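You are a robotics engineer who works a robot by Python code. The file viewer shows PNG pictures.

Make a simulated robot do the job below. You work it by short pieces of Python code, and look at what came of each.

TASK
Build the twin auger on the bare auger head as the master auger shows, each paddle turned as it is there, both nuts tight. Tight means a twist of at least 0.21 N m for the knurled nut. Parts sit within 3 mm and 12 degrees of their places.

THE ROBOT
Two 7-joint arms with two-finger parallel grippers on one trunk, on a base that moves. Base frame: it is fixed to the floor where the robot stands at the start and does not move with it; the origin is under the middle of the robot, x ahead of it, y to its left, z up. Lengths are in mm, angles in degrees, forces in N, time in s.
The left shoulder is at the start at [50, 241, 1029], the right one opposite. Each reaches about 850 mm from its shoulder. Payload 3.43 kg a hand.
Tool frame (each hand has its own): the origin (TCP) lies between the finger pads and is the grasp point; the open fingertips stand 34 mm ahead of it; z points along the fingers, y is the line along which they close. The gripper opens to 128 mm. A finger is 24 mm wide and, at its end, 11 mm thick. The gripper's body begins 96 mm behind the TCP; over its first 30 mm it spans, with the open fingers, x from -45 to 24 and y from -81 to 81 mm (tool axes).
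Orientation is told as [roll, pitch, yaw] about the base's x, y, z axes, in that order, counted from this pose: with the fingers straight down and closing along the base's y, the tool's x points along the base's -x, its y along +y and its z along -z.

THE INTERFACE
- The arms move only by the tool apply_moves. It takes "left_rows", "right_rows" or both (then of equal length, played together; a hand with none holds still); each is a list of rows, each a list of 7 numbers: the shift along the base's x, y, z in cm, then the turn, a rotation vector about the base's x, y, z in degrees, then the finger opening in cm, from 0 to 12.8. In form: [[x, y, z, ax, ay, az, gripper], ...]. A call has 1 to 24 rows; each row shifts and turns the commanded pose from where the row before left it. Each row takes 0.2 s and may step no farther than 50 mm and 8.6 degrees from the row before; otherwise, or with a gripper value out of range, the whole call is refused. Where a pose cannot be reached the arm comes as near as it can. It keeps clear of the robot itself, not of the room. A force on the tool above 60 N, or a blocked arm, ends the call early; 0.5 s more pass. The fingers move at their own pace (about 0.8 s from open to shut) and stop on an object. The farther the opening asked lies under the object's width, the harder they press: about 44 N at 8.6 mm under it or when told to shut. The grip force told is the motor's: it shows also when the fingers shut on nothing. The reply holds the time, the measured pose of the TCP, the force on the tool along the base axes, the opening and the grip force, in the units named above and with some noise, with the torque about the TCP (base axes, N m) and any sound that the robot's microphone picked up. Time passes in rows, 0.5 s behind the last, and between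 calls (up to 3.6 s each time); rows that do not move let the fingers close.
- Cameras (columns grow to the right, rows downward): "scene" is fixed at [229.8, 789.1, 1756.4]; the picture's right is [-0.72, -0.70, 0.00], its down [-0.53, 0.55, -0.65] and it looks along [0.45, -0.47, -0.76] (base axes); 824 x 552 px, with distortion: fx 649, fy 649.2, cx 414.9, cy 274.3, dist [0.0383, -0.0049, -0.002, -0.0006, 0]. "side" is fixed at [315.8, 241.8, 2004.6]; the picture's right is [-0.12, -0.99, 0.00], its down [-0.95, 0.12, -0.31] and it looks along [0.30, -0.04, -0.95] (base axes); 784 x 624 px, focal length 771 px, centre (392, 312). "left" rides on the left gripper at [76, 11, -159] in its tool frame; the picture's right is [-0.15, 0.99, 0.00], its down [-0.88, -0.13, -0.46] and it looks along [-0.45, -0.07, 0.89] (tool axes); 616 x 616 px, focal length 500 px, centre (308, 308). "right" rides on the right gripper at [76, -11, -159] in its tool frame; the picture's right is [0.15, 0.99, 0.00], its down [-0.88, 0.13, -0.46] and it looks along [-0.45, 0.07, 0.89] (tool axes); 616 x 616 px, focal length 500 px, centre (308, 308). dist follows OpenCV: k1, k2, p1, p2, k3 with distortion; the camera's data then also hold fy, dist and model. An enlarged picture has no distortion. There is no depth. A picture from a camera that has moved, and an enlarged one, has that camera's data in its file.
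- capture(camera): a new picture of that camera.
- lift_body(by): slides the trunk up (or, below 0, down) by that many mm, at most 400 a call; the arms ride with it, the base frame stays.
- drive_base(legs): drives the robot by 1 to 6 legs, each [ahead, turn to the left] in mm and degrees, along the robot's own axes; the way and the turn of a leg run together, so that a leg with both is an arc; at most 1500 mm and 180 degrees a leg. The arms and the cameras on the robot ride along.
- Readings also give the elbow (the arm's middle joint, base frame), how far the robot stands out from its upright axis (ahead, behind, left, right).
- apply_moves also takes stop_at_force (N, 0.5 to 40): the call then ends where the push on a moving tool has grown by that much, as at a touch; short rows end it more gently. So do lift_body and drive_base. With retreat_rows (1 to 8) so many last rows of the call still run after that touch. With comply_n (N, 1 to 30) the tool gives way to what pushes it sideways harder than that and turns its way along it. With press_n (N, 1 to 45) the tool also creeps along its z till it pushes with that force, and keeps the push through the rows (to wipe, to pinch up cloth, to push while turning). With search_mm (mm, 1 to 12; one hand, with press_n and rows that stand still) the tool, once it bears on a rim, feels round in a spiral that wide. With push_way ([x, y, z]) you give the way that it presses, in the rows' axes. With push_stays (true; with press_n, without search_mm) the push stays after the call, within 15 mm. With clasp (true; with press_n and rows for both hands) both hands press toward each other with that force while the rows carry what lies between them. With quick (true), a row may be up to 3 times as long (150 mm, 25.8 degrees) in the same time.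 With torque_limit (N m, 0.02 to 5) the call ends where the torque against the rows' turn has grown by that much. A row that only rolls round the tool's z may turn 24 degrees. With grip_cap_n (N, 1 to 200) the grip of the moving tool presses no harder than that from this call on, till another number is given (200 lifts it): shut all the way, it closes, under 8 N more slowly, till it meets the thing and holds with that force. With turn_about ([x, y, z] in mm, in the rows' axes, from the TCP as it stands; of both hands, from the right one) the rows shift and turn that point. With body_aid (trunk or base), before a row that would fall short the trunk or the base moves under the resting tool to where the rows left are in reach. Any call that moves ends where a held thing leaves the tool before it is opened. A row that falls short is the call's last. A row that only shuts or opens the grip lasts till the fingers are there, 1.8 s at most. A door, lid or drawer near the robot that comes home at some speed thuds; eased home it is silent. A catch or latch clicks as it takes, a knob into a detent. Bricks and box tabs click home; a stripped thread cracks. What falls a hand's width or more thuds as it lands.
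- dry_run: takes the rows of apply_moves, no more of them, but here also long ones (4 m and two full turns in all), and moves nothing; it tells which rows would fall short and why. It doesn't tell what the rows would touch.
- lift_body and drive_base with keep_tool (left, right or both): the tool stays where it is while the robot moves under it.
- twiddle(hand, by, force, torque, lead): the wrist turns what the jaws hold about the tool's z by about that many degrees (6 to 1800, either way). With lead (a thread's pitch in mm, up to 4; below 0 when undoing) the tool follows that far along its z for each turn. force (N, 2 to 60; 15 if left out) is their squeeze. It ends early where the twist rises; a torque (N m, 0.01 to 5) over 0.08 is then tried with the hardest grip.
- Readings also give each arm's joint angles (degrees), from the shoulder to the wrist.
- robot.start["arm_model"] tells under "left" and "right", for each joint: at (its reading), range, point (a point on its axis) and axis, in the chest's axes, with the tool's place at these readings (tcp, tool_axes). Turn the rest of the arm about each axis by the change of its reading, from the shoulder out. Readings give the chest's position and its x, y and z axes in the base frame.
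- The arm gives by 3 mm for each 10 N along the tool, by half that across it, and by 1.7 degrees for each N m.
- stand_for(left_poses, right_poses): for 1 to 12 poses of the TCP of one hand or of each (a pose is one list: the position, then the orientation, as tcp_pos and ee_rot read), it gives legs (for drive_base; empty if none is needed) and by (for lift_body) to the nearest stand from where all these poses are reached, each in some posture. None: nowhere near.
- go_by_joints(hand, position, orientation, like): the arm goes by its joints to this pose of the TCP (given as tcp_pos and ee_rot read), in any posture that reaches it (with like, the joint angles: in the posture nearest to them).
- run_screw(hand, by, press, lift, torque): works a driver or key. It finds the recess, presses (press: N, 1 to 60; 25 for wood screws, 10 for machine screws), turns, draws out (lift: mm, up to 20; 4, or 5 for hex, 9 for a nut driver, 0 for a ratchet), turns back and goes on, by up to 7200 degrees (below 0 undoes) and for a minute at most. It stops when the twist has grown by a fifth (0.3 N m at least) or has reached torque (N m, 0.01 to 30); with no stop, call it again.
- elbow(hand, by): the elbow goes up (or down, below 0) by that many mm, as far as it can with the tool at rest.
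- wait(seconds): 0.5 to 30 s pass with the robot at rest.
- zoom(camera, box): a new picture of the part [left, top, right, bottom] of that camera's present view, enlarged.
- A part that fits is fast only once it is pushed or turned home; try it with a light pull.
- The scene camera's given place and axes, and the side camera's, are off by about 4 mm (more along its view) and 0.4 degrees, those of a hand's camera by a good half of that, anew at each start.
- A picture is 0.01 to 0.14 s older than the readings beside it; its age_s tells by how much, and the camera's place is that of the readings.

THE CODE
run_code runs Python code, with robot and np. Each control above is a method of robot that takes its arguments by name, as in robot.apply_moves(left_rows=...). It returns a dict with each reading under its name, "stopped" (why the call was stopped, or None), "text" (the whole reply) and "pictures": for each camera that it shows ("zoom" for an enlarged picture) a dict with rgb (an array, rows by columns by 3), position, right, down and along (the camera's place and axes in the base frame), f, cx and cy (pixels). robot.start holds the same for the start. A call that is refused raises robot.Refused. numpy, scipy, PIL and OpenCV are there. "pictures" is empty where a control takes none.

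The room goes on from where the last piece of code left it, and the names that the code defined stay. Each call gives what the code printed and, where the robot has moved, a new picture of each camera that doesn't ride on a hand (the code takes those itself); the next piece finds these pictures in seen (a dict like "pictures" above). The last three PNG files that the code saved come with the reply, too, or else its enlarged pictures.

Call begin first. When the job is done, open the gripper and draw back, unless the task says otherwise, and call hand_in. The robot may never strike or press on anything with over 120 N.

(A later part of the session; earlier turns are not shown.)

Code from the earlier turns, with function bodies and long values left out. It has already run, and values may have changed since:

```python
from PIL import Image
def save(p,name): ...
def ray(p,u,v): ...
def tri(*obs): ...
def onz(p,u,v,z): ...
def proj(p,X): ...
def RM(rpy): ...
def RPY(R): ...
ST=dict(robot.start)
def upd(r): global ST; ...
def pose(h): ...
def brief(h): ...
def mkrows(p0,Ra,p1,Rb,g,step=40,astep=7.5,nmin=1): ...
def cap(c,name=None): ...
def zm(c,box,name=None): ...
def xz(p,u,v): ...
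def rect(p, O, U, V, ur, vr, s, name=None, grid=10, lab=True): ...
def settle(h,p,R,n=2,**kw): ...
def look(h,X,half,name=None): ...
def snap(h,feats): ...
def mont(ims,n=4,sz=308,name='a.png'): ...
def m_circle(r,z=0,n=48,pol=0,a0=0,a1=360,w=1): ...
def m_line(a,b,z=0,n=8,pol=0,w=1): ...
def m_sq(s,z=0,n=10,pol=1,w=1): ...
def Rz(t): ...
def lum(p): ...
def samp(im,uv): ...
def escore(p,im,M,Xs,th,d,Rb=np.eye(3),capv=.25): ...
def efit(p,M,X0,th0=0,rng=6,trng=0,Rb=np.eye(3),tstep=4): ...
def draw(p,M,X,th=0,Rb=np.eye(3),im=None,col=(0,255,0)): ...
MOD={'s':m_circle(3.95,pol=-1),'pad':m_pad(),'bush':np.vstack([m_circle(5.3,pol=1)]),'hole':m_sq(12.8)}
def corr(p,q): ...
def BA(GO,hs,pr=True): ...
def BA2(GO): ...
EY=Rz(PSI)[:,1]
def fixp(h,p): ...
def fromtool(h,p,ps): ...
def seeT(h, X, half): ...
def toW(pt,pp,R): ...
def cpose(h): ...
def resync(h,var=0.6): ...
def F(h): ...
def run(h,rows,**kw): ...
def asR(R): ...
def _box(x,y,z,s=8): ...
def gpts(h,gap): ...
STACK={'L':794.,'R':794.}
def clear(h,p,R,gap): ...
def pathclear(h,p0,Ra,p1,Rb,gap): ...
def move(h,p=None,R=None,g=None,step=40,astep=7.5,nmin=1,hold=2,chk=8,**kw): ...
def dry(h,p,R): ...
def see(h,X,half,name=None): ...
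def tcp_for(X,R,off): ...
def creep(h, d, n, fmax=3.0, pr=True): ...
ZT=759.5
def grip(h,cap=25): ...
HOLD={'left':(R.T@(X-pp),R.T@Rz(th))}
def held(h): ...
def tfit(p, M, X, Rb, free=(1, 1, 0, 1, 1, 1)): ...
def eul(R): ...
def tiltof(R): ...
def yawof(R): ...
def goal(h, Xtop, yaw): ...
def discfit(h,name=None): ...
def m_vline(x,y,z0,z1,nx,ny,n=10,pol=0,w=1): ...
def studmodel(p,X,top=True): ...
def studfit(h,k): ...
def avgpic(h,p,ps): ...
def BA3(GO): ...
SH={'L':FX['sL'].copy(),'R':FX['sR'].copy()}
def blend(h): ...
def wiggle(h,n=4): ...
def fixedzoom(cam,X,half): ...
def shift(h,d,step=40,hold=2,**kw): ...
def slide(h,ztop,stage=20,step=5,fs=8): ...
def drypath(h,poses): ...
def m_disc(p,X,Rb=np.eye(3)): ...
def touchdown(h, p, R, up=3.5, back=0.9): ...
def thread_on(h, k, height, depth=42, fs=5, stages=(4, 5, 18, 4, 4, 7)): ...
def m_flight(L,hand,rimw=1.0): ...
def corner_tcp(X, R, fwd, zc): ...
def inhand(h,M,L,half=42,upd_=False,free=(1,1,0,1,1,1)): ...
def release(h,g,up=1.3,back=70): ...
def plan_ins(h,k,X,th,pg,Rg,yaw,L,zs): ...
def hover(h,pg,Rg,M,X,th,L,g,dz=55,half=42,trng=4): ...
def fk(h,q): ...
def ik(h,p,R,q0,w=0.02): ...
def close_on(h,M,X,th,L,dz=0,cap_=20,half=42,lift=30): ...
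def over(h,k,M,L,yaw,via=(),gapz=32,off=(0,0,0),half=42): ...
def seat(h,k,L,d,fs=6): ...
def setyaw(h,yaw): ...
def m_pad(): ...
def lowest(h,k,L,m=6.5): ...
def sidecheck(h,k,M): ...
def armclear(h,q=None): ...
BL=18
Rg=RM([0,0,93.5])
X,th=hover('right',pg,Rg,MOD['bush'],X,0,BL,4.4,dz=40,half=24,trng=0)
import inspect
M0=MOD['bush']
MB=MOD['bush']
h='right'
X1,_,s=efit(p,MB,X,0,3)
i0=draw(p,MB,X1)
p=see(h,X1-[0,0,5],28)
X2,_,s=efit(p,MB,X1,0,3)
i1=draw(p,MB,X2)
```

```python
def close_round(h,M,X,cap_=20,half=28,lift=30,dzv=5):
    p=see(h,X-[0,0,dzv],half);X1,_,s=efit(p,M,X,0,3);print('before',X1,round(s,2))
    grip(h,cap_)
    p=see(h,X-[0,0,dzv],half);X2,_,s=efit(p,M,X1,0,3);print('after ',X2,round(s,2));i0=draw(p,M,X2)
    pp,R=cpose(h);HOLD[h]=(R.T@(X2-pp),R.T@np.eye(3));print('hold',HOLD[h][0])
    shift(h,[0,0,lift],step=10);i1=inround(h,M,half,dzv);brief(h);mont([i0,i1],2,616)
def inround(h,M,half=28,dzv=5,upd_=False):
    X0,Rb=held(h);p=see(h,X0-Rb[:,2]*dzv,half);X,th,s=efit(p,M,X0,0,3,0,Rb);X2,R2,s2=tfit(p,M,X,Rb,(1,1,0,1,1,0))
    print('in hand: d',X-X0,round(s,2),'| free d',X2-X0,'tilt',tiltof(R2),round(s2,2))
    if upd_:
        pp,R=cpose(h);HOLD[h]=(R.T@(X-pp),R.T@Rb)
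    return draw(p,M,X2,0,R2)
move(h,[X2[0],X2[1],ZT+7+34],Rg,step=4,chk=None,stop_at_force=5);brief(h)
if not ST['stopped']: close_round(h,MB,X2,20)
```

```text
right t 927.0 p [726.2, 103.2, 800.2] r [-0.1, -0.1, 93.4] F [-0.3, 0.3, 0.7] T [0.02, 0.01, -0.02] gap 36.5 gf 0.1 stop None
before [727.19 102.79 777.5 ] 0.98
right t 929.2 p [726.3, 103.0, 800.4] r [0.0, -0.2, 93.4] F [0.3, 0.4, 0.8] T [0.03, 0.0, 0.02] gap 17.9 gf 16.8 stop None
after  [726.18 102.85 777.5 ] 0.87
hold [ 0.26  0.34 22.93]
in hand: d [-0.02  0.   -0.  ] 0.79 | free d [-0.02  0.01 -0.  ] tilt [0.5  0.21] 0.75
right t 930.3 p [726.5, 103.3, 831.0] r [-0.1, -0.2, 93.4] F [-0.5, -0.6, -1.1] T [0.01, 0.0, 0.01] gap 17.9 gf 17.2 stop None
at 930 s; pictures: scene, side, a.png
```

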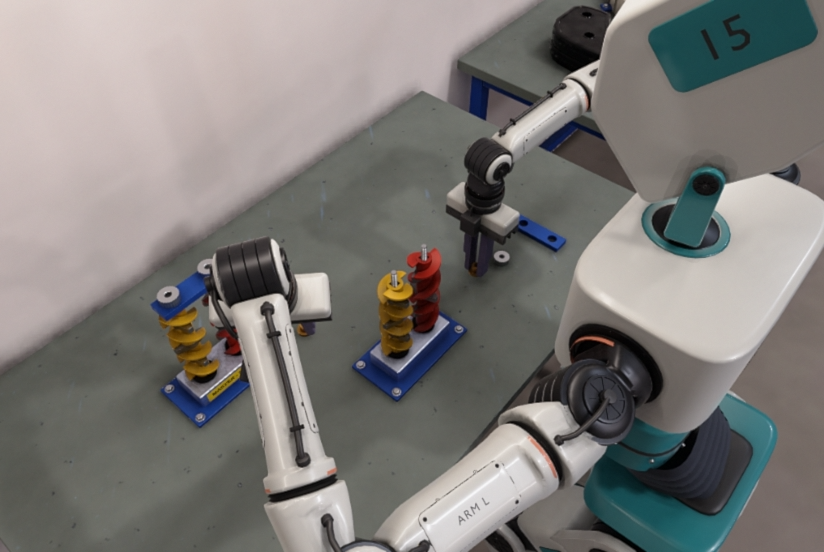

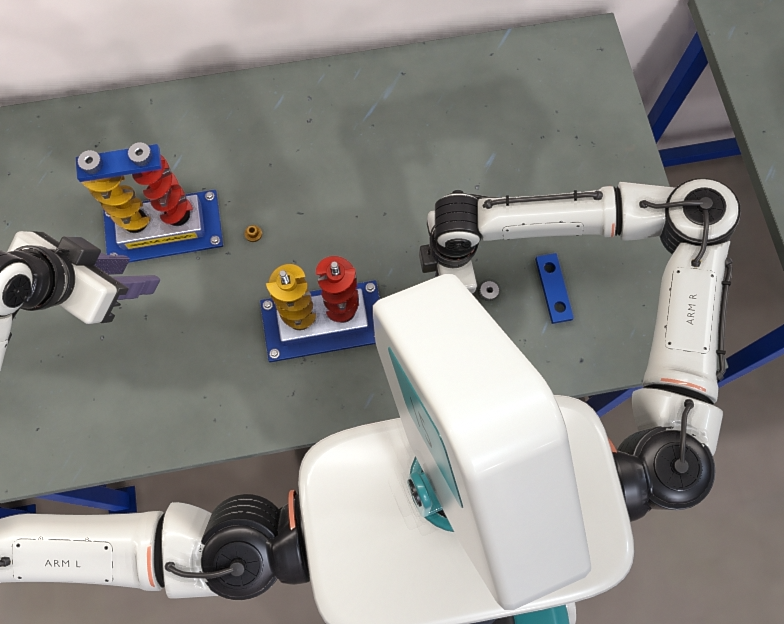

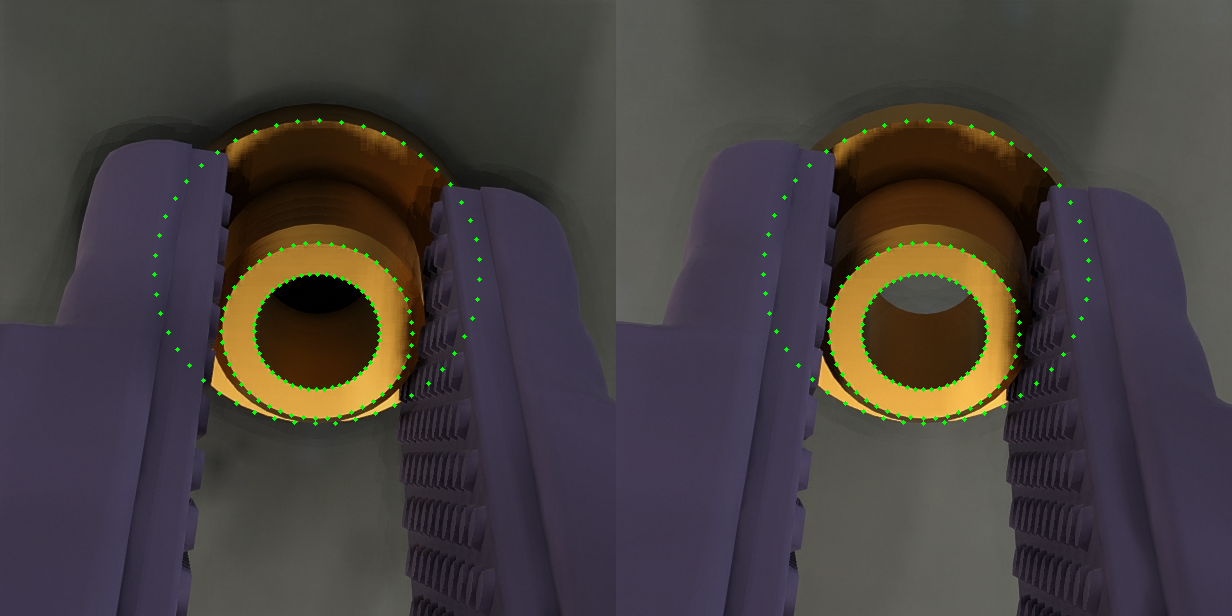

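```python
def over_r(h,k,M,L,yaw,via=(),gapz=14,off=(0,0,0),half=28,dzv=5):
    pt,Rt=goal(h,SH[k]+[0,0,L+gapz]+off,yaw);print('goal',pt,RPY(Rt))
    for v in via:
        move(h,[v[0],v[1],pt[2]+5] if len(v)==2 else v,step=35)
    move(h,pt,Rt,step=30);move(h,pt,Rt);brief(h);print(ST[h+'_joint angles'],ST[h+'_elbow']);wiggle(h,4)
    i0=inround(h,M,half,dzv);Xs,i1=studfit(h,k);d=held(h)[0]-Xs;print('diff',d,'tilt',tiltof(held(h)[1]));mont([i0,i1,cap(h)['rgb']],3,500)
    return d
pp=cpose(h)[0]
d=over_r(h,'R',MB,18,0,via=[(pp[0],pp[1])],gapz=14,off=EY*24)
```

```text
goal [ 707.65  297.45 1063.18] [-0.02 -0.18 93.4 ]
right t 935.0 p [708.1, 298.0, 1063.1] r [-0.1, -0.2, 93.4] F [-0.9, -0.2, -0.3] T [-0.05, 0.02, 0.06] gap 17.9 gf 17.0 stop None
[116.2, -10.0, -87.0, 64.5, 114.1, -98.9, -12.9] [637.9, 11.3, 1245.5]
in hand: d [ 0.   -0.02 -0.  ] 0.73 | free d [-0.02 -0.02  0.01] tilt [2.55 1.41] 0.67
stud R [-0.92 -0.94  0.  ] 0.72
diff [-0.47 25.12 31.35] tilt [-0.17 -0.21]
at 938 s; pictures: scene, side, a.png
```

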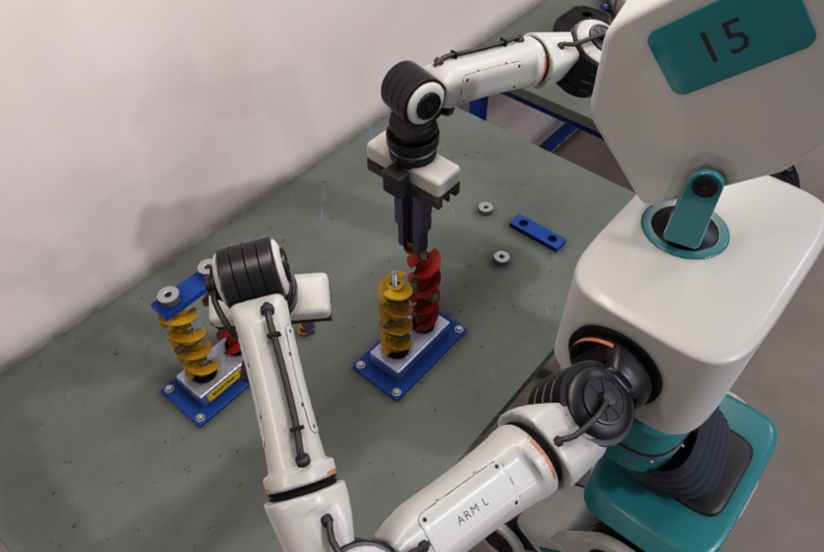

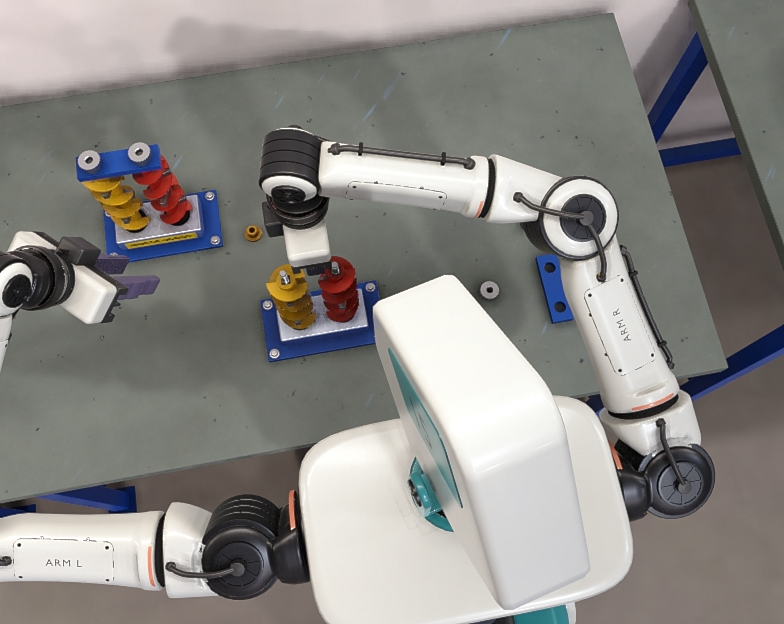

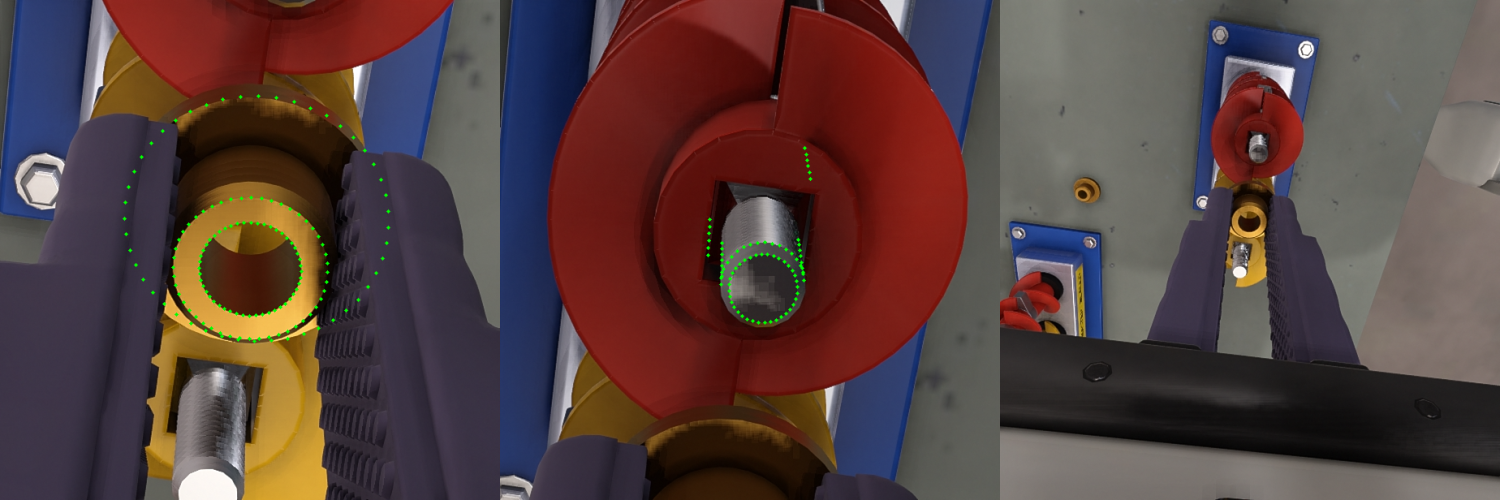

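```python
p=see(h,SH['R']-[0,0,8],16);Image.fromarray(p['rgb']).save('/tmp/s.png') if False else None
def studm2(p,X):
    M=studmodel(p,X);return M[M[:,2]>-24]
M=studm2(p,SH['R']);Xs,_,s=efit(p,M,SH['R'],0,3);print(Xs-SH['R'],s)
mont([p['rgb'],draw(p,M,Xs)],2,616)
```

```text
[-0.93 -0.93  0.  ] 0.7395215386501212
at 938 s; pictures: a.png
```

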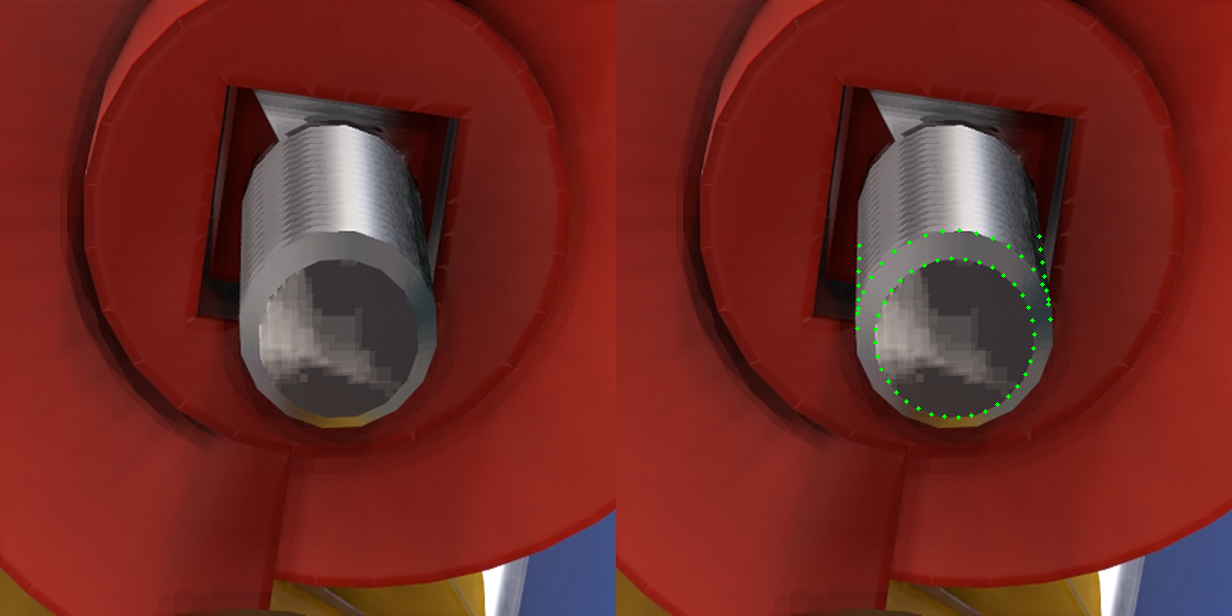

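```python
def seat_bush(h,k,d):
    shift(h,[-d[0],-d[1],0],step=12);print(held(h)[0])
    ok=thread_on(h,k,18,fs=5,stages=(4,4,6,6,5))
    if ok: o=creep(h,[0,0,-1.2],9,3,False);print('seated top',held(h)[0][2]+o[-1][1][2]*.27,'expected',STACK[k]+18,o[-1][1])
    p=see(h,held(h)[0]-[0,0,9],35);mont([cap(h)['rgb'],p['rgb']],2,616);return ok
ok=seat_bush(h,'R',d);print(ok)
```

```text
[ 707.98  272.51 1039.54]
below tip 0.5 [-0.2 -0.5 -0.6] [-0.01, 0.03, -0.03]
below tip 4.4 [ 0.6  0.7 -0.6] [-0.01, 0.02, -0.01]
below tip 10.4 [-0.7  0.3 -0.5] [-0.01, 0.01, -0.02]
below tip 16.3 [ 0.2 -0.5  0.2] [0.0, 0.02, 0.02]
below tip 21.3 [ 0.  -0.3  0. ] [0.0, 0.0, 0.02]
seated top 998.0649751674574 expected 999.2 [ 1.5 -0.2  4.9]
True
at 951 s; pictures: scene, side, a.png
```

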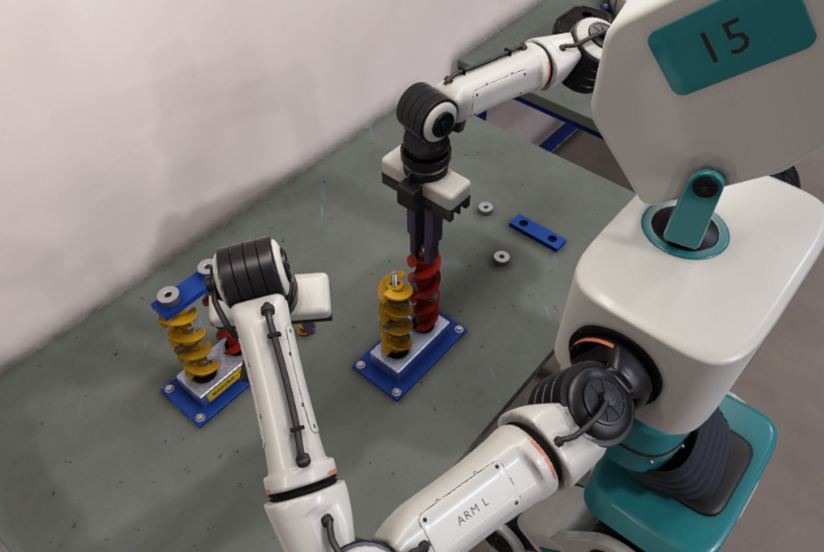

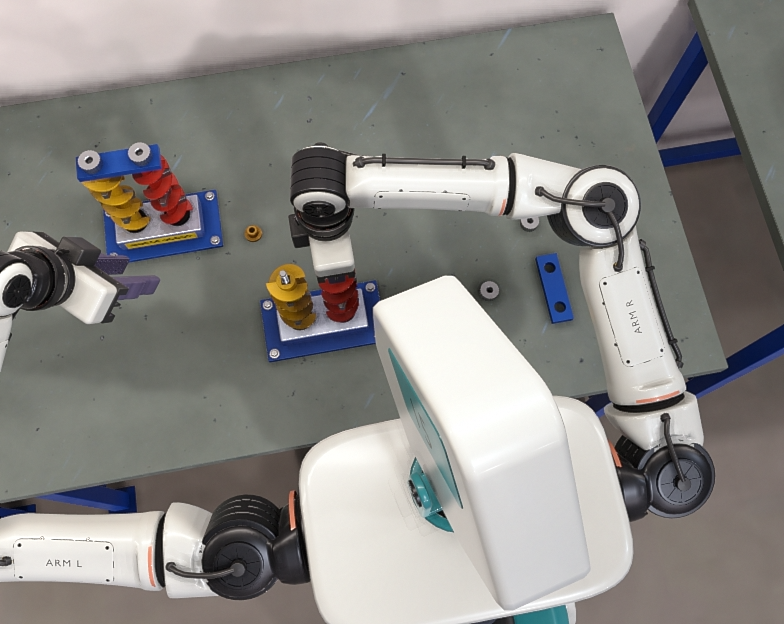

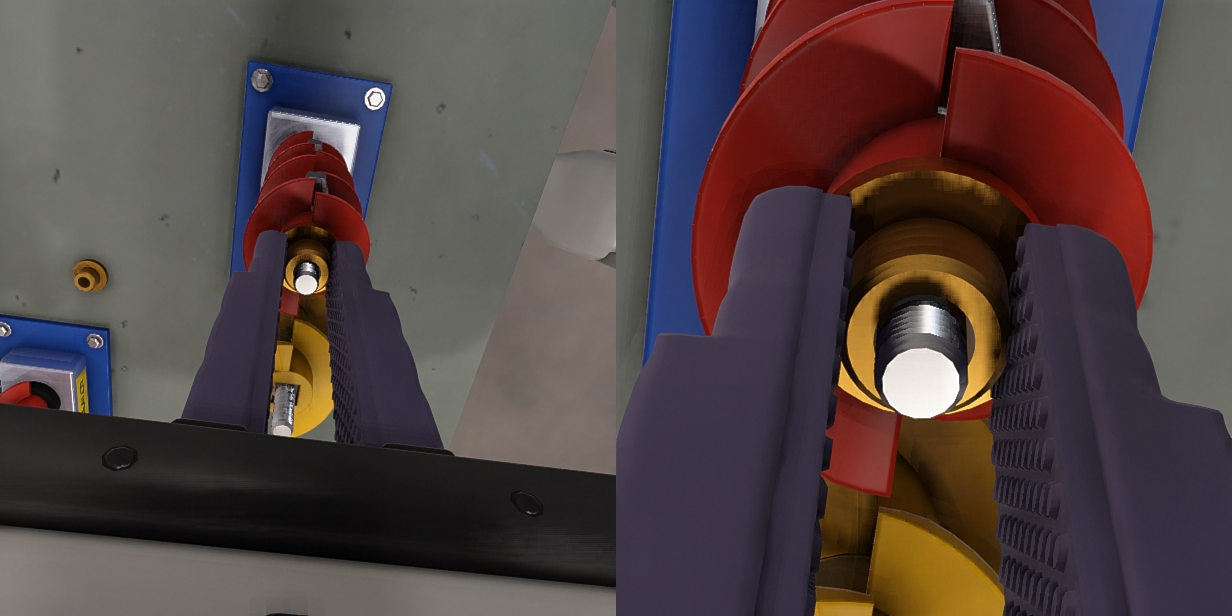

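```python
release(h,3.2,up=1.3,back=60)
move(h,[715,60,1085],step=35)
for yaw in (2,-60,92,150):
    print(yaw,dry(h,np.array([714,-86,900.]),RM([0,0,yaw]))['text'][:300])
print(ST['right_joint angles'])
```

```text
right t 953.6 p [708.8, 273.6, 1022.2] r [-0.2, -0.3, 93.4] F [-0.8, -0.7, 0.2] T [0.0, -0.01, 0.04] gap 31.9 gf 0.2 stop None
right t 956.9 p [708.8, 271.1, 1088.0] r [-0.1, -0.3, 93.4] F [-0.1, -0.3, 0.4] T [-0.01, -0.03, -0.02] gap 31.9 gf 0.1 stop None
2 every row is in reach
-60 every row is in reach
92 every row is in reach
150 every row is in reach
[117.0, 32.7, -84.4, 100.1, 116.6, -104.7, -18.1]
at 959 s; pictures: scene, side
```

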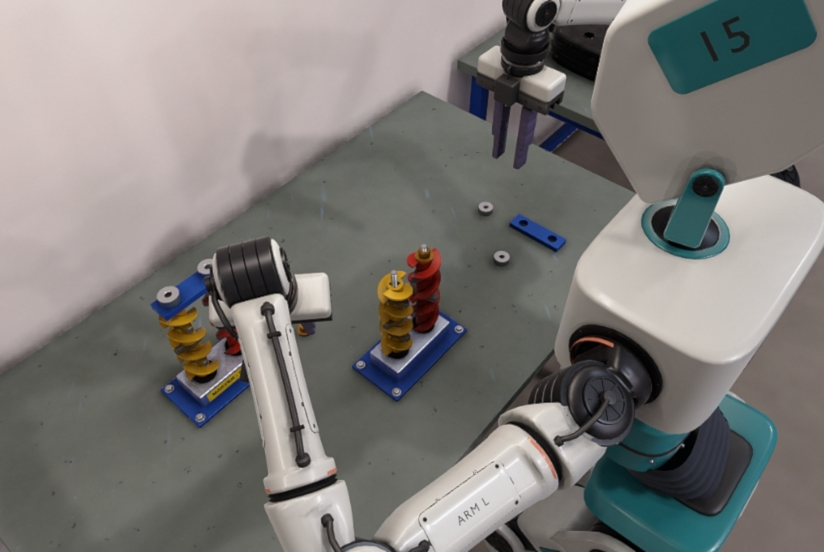

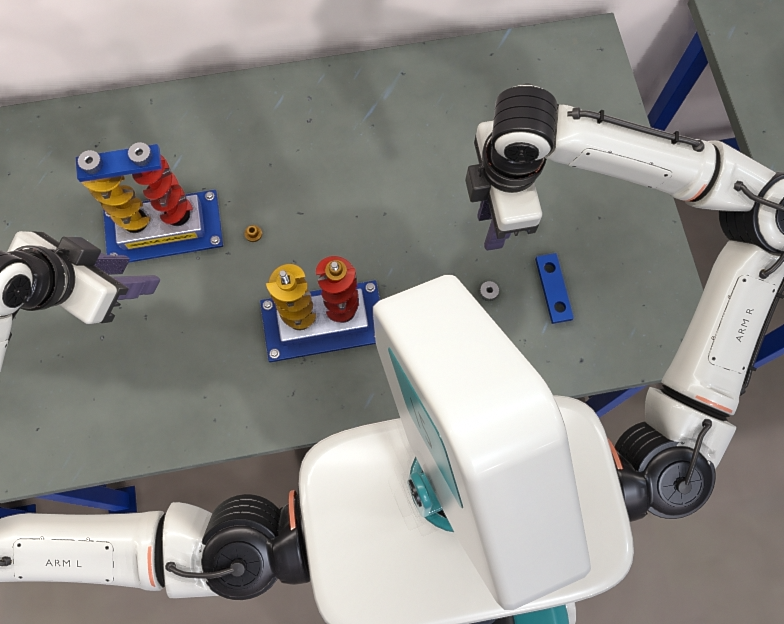

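```python
h='left'
Rg=RM([0,0,88]);X=np.array([880.4,416.1,777.5])
print(ST['left_joint angles'],ST['left_elbow'])
W=[(np.array([740,470,1085.]),RM([0,0,20])),(np.array([820,420,1085.]),Rg),(np.array([875,412,950.]),Rg),(np.array([880.4,416.1,800.5]),Rg)]
print(drypath(h,W))
for p_,R_ in W: print(clear(h,p_,R_,40))
```

```text
[115.7, 82.2, -83.2, 109.3, 110.3, -94.3, -10.6] [387.0, 711.1, 1138.3]
every row is in reach
{'fing': (98.8, 'stackL'), 'body': (179.7, 'shaftL')}
{'fing': (97.7, 'master'), 'body': (169.6, 'master')}
{'fing': (80.4, 'master'), 'body': (56.5, 'master')}
{'fing': (7.0, 'table'), 'body': (41.1, 'master')}
at 959 s; pictures: scene, side
```

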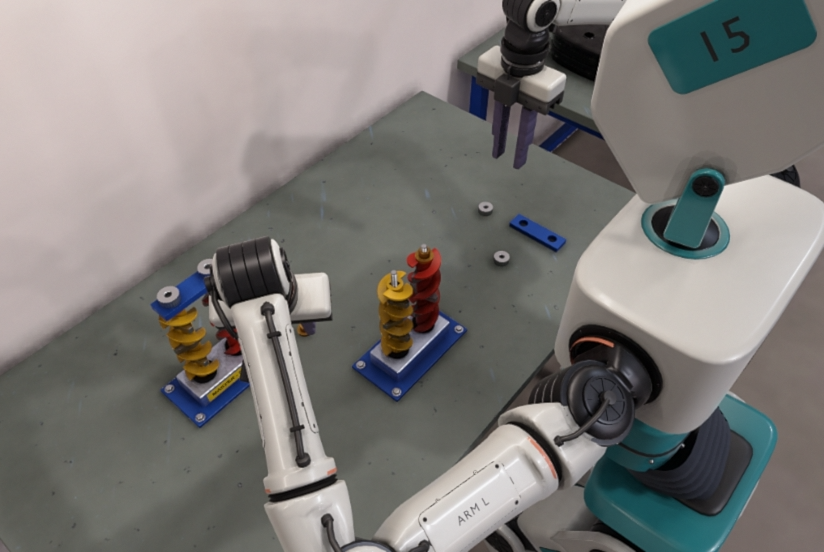

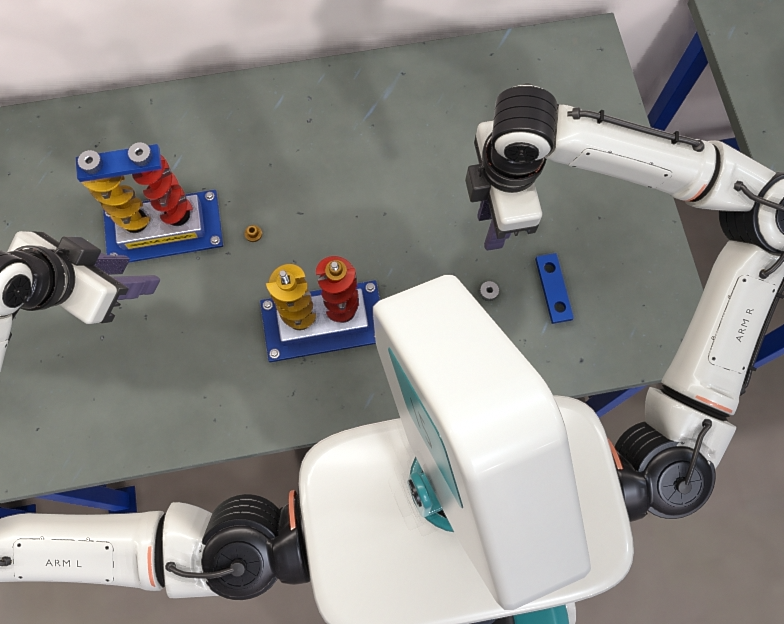

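```python
for p_,R_ in W[:3]:
    move(h,p_,R_,g=3.6,step=30);print(ST['left_joint angles'],ST['left_elbow'],armclear(h))
move(h,[878,414,880],Rg,step=20,stop_at_force=8);print(ST['left_joint angles'],ST['left_elbow'],armclear(h));brief(h)
q,e=ik(h,W[3][0],Rg,np.array(ST['left_joint angles']));print(q,e,armclear(h,q))
p=see(h,X-[0,0,5],28);X1,_,s=efit(p,MB,X,0,5);print(X1,s);mont([cap(h)['rgb'],draw(p,MB,X1)],2,616)
```

```text
[121.7, 50.6, -94.9, 91.7, 111.5, -108.8, 60.5] [518.2, 638.1, 1215.1] (281.4, 'L')
[121.3, 33.2, -102.5, 71.5, 112.8, -103.1, 122.9] [569.3, 571.8, 1243.8] (260.7, 'L')
[106.7, 29.3, -105.7, 66.2, 106.2, -89.3, 119.6] [609.8, 553.7, 1184.0] (146.0, 'm')
[100.1, 29.6, -107.6, 67.0, 103.1, -82.0, 119.9] [612.2, 554.1, 1150.6] (89.9, 'm')
left t 968.9 p [877.7, 414.1, 878.2] r [-0.1, -0.1, 88.0] F [-0.3, 0.0, 0.1] T [-0.01, -0.04, 0.02] gap 36.4 gf 0.2 stop None
[  92.35   28.36 -109.76   64.49  100.19  -74.17  119.15] 0.0009273083552889459 (46.5, 'm')
[879.8  415.75 777.5 ] 0.8743524811325434
at 969 s; pictures: scene, side, a.png
```

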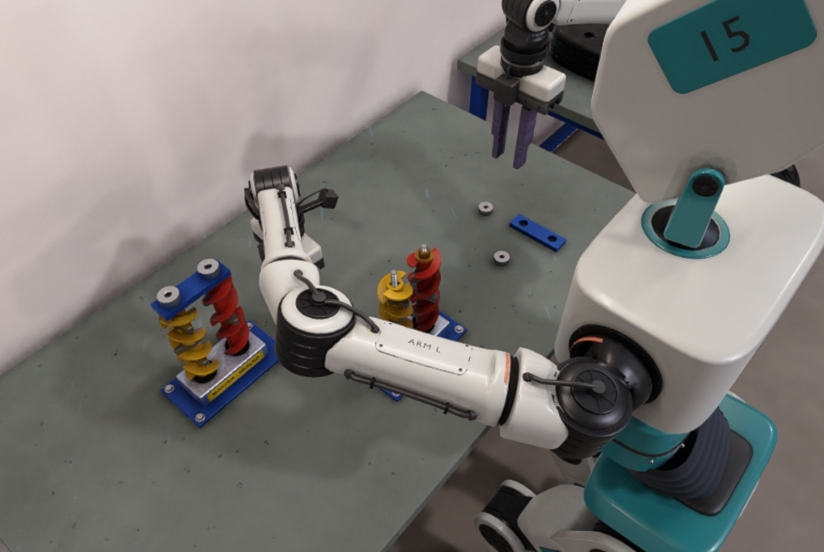

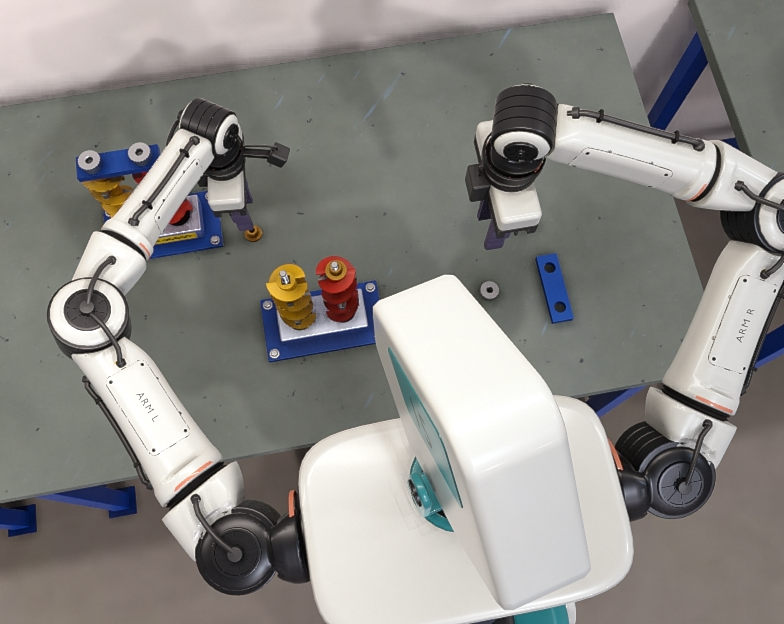

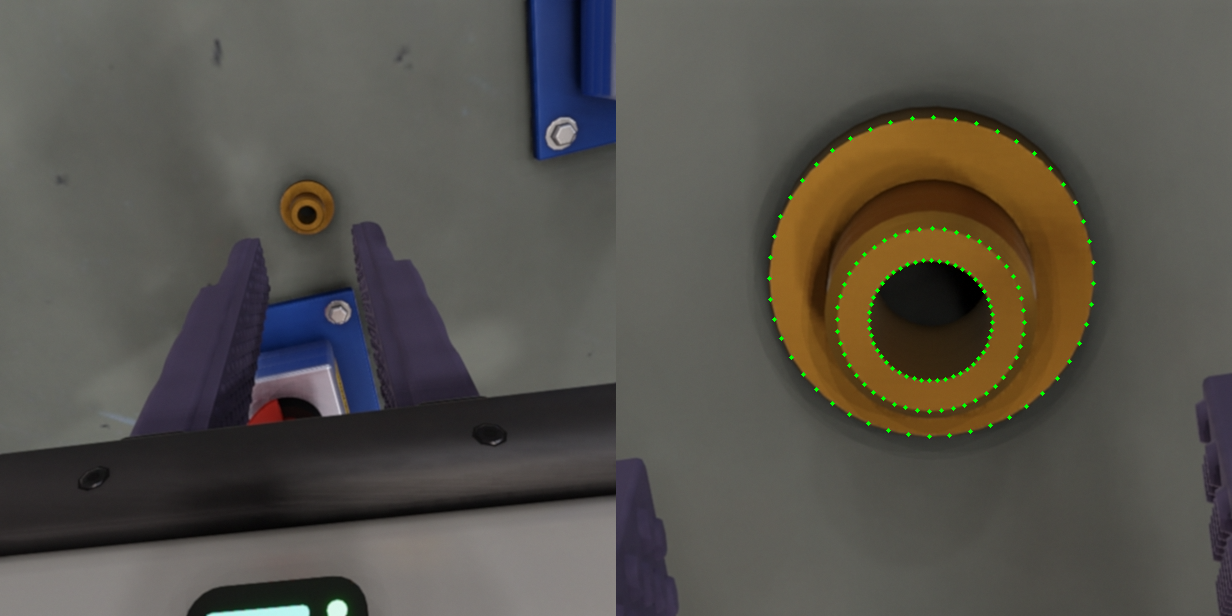

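```python
move(h,[X1[0],X1[1],ZT+7+34+14],Rg,step=10,chk=None,stop_at_force=5);brief(h);print(armclear(h))
p=see(h,X1-[0,0,5],28);X2,_,s=efit(p,MB,X1,0,3);print(X2,s)
if not ST['stopped']:
    move(h,[X2[0],X2[1],ZT+7+34],Rg,step=4,chk=None,stop_at_force=5);brief(h);print(armclear(h))
if not ST['stopped']: close_round(h,MB,X2,20)
```

```text
left t 972.0 p [879.2, 415.7, 815.6] r [-0.1, -0.1, 88.0] F [-0.2, 0.2, -0.3] T [0.0, 0.03, -0.01] gap 36.4 gf 0.1 stop None
(52.8, 'm')
[879.51 415.89 777.5 ] 0.5749969305363983
left t 973.5 p [881.0, 415.5, 800.7] r [0.3, 0.4, 88.0] F [0.0, 0.3, 0.0] T [-0.02, 0.02, -0.01] gap 36.4 gf 0.1 stop None
(46.6, 'm')
before [879.34 415.91 777.5 ] 0.62
left t 975.6 p [881.1, 415.5, 800.8] r [0.3, 0.4, 88.0] F [-0.2, 0.6, 0.1] T [-0.02, -0.01, -0.01] gap 18.2 gf 17.6 stop None
after  [879.96 415.81 777.5 ] 0.39
hold [-0.21  0.01 23.09]
in hand: d [ 0.43 -2.87  0.  ] 0.14 | free d [ 0.05 -3.73 -0.09] tilt [11.04 22.11] 0.09
left t 976.9 p [880.1, 415.4, 830.6] r [0.3, 0.4, 88.0] F [0.7, -0.4, 0.2] T [-0.01, 0.0, -0.01] gap 18.2 gf 17.3 stop None
at 977 s; pictures: scene, side, a.png
```

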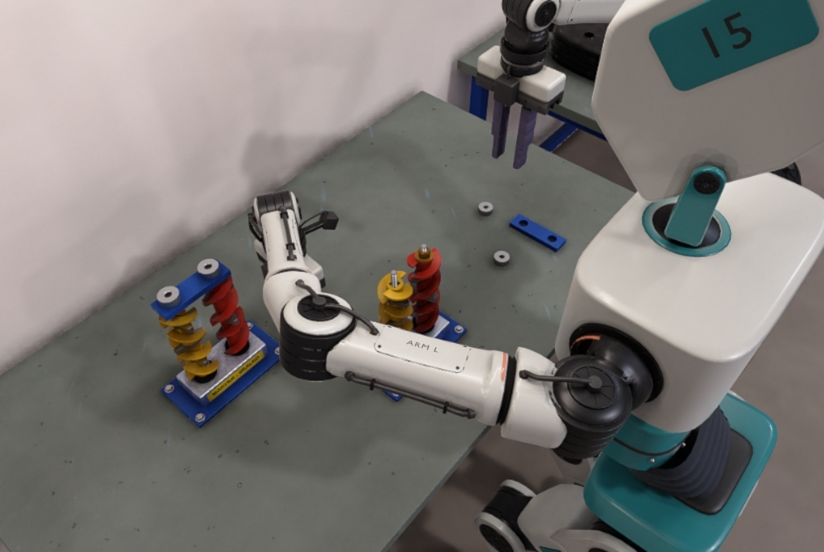

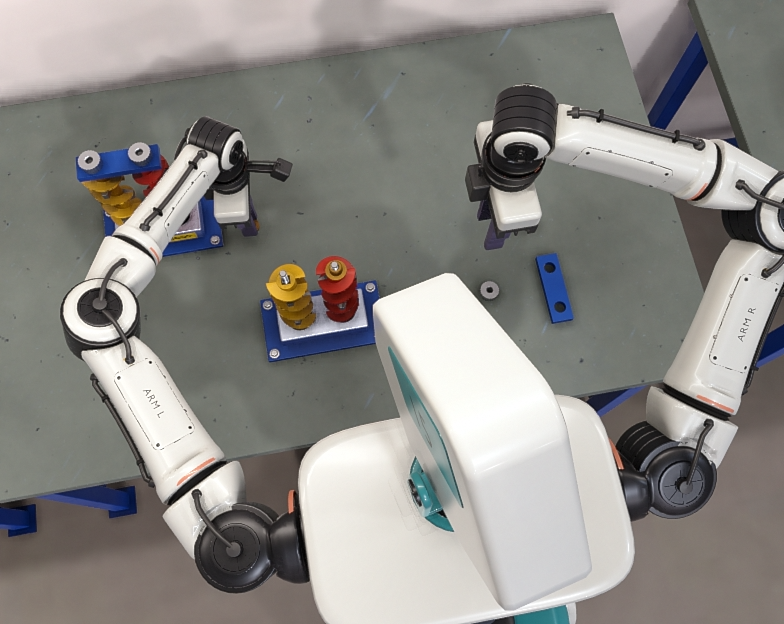

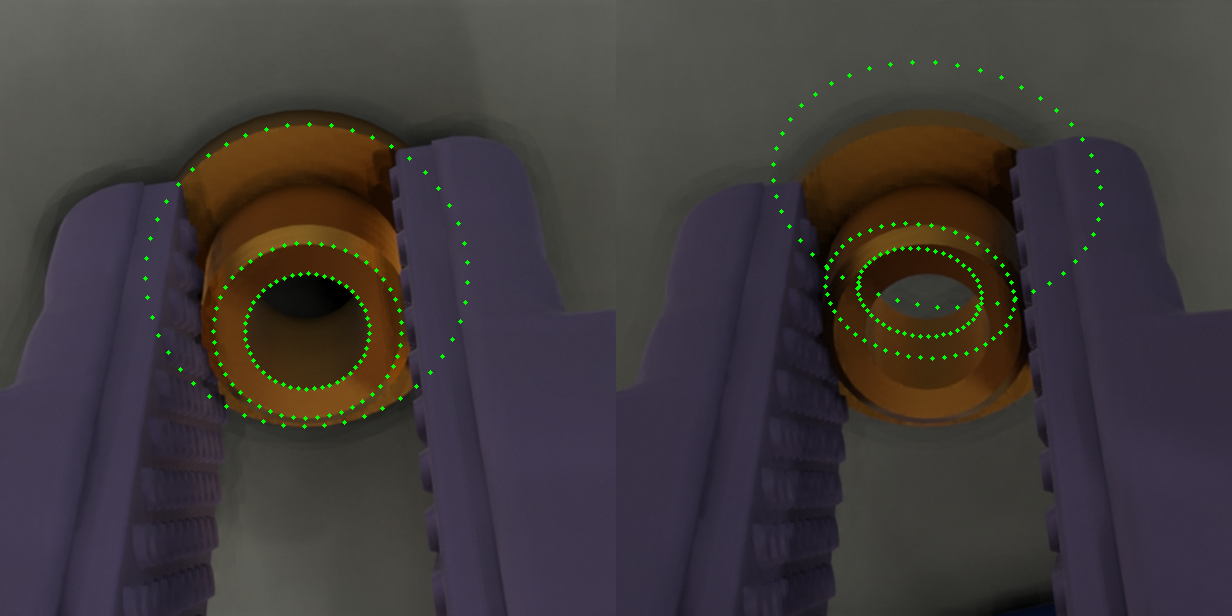

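```python
MB0=MB.copy();MB0[:,6]=0
def studfit(h,k):
    p=see(h,SH[k]-[0,0,8],18);M=studm2(p,SH[k]);X,_,s=efit(p,M,SH[k],0,3.5);print('stud',k,X-SH[k],round(s,2));return X,draw(p,M,X)
d=over_r(h,'L',MB0,18,4,via=[(870,410)],gapz=14,off=EY*24)
```

```text
goal [ 703.02  369.18 1063.35] [ 0.29  0.38 92.  ]
left t 981.5 p [704.1, 368.9, 1062.6] r [0.2, 0.3, 92.0] F [0.3, -0.1, -0.2] T [0.01, -0.01, -0.01] gap 18.2 gf 17.0 stop None
[125.3, 43.3, -99.5, 104.6, 118.7, -98.1, 150.0] [530.4, 611.6, 1247.0]
in hand: d [0.04 0.04 0.  ] 0.65 | free d [ 0.04  0.03 -0.  ] tilt [-0.06 -0.28] 0.45
stud L [-0.74 -0.63  0.  ] 0.64
diff [-0.51 24.51 31.86] tilt [-0.08 -0.09]
at 984 s; pictures: scene, side, a.png
```

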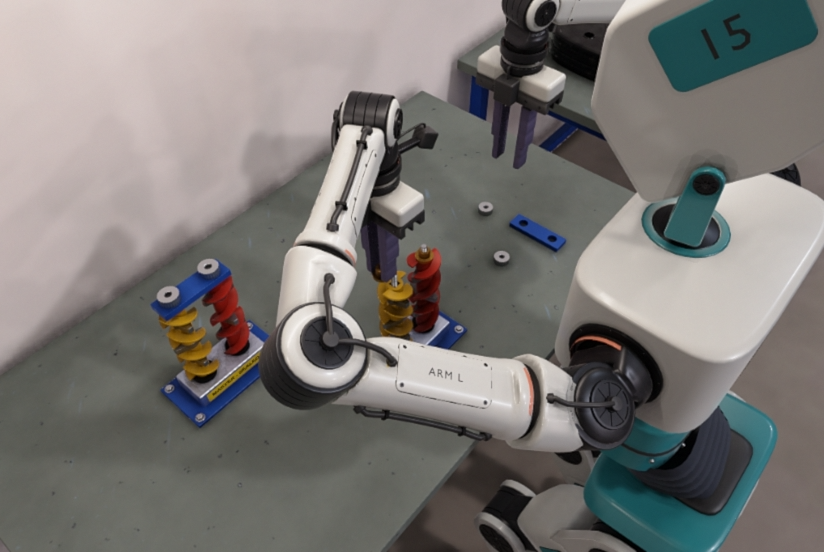

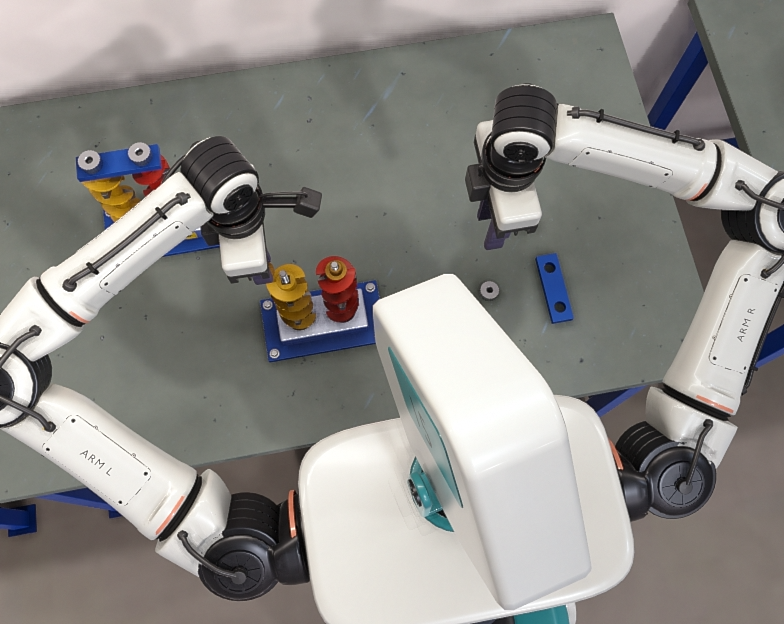

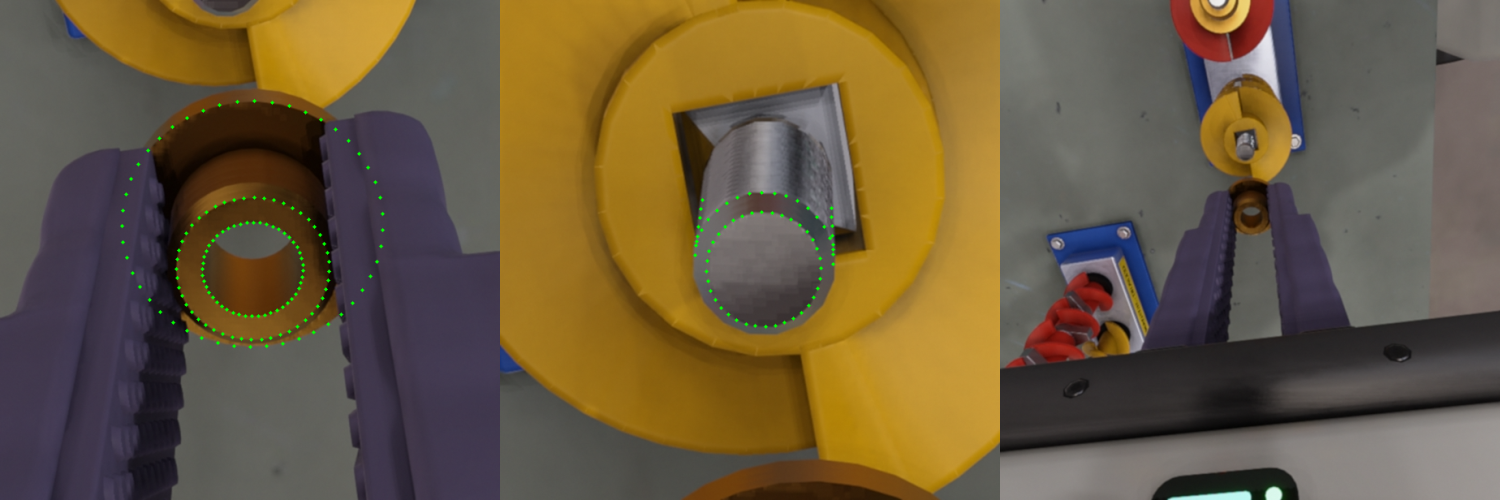

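```python
ok=seat_bush(h,'L',d);print(ok)
```

```text
[ 703.59  344.5  1039.94]
below tip 0.8 [-0.5 -0.5 -1.3] [0.0, -0.03, 0.0]
below tip 4.8 [ 0.4  0.2 -0.4] [0.0, 0.02, 0.0]
below tip 10.7 [0.5 0.  0.3] [0.04, 0.01, 0.05]
below tip 16.7 [ 0.6  1.4 -0.1] [0.04, -0.02, 0.03]
below tip 21.8 [ 0.  -0.1 -1.3] [0.0, -0.02, 0.03]
seated top 998.262554920869 expected 999.2 [0.6 0.1 3.7]
True
at 997 s; pictures: scene, side, a.png
```

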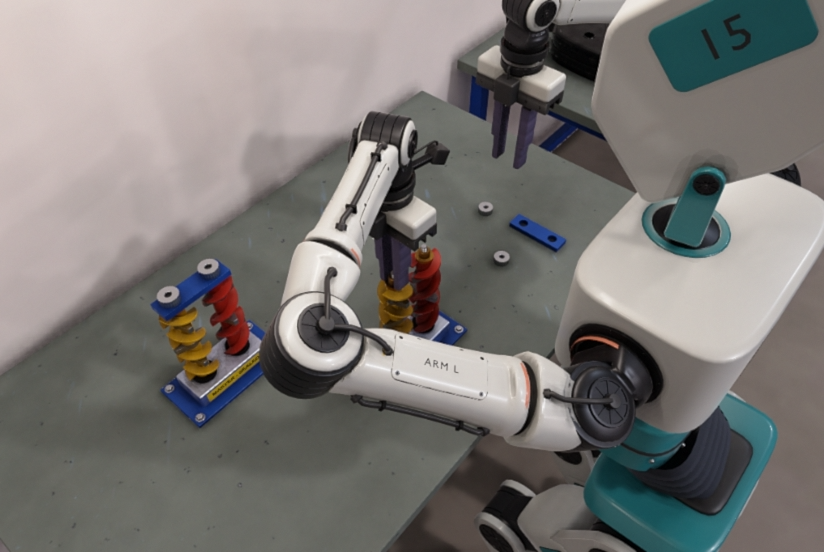

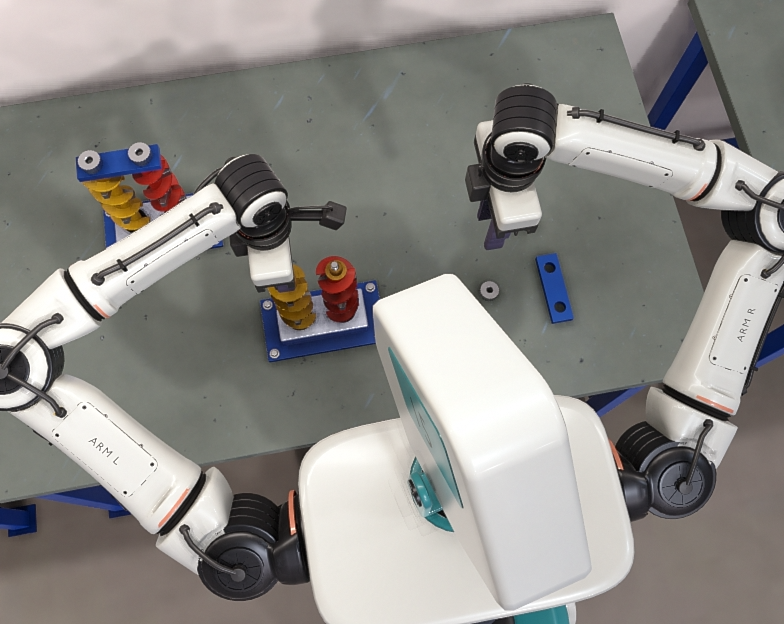

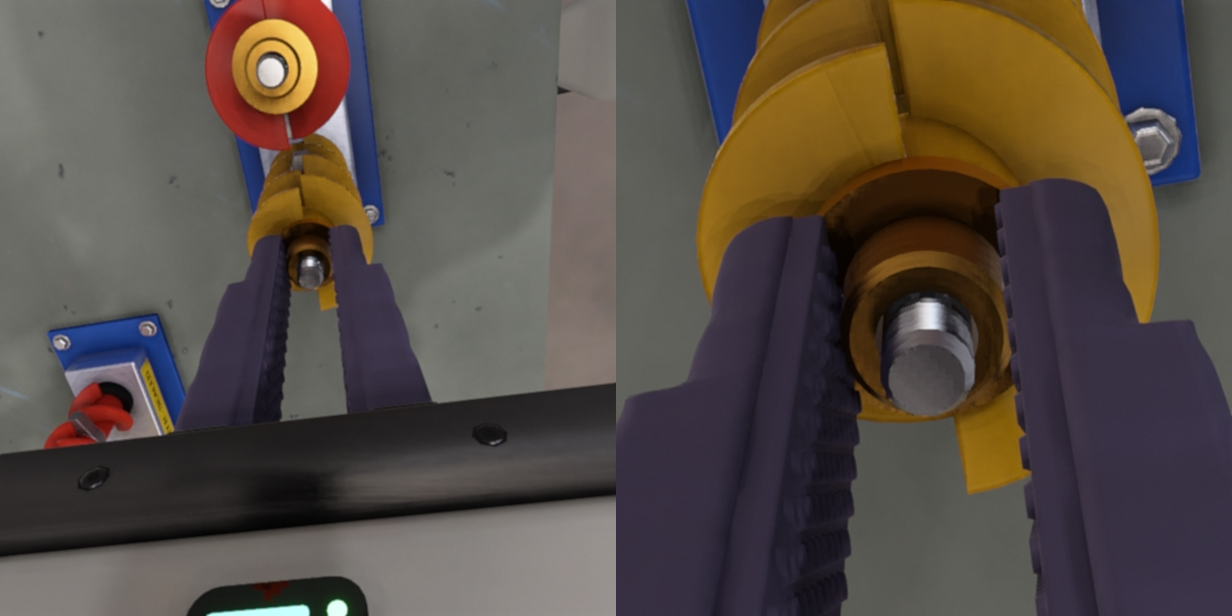

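```python
release('left',3.2,up=1.3,back=60)
move('left',[700,540,1085],RM([0,0,60]),step=35)
h='right'
move(h,[714,-70,900],RM([0,0,2]),g=5.6,step=35);move(h,[714,-86,880],RM([0,0,2]));brief(h);print(ST['right_joint angles'])
p=see(h,np.array([714,-86,771.5]),75);mont([cap(h)['rgb'],p['rgb']],2,616)
mid=(SH['L']+SH['R'])/2
for dy in (0,-10,-20):
    print(dy,drypath(h,[([714,-86,1070],RM([0,0,2])),([mid[0],mid[1]+dy,1070],RM([0,0,93.5])),([mid[0],mid[1]+dy,1019],RM([0,0,93.5]))])[:400])
```

```text
left t 998.8 p [704.1, 344.1, 1022.2] r [0.2, 0.4, 92.0] F [0.0, -0.7, -0.4] T [0.03, 0.0, -0.01] gap 32.1 gf 0.0 stop None
left t 1002.1 p [704.5, 345.3, 1089.0] r [0.3, 0.3, 92.0] F [0.4, 0.4, -0.1] T [-0.03, 0.0, 0.02] gap 32.1 gf 0.0 stop None
right t 1007.7 p [713.2, -85.8, 881.3] r [0.1, 0.0, 2.1] F [1.3, -0.6, 0.5] T [-0.02, 0.02, 0.01] gap 55.7 gf 0.0 stop None
[106.5, 62.0, -108.4, 120.2, 94.9, -82.9, 57.8]
0 every row is in reach
-10 every row is in reach
-20 every row is in reach
at 1008 s; pictures: scene, side, a.png
```

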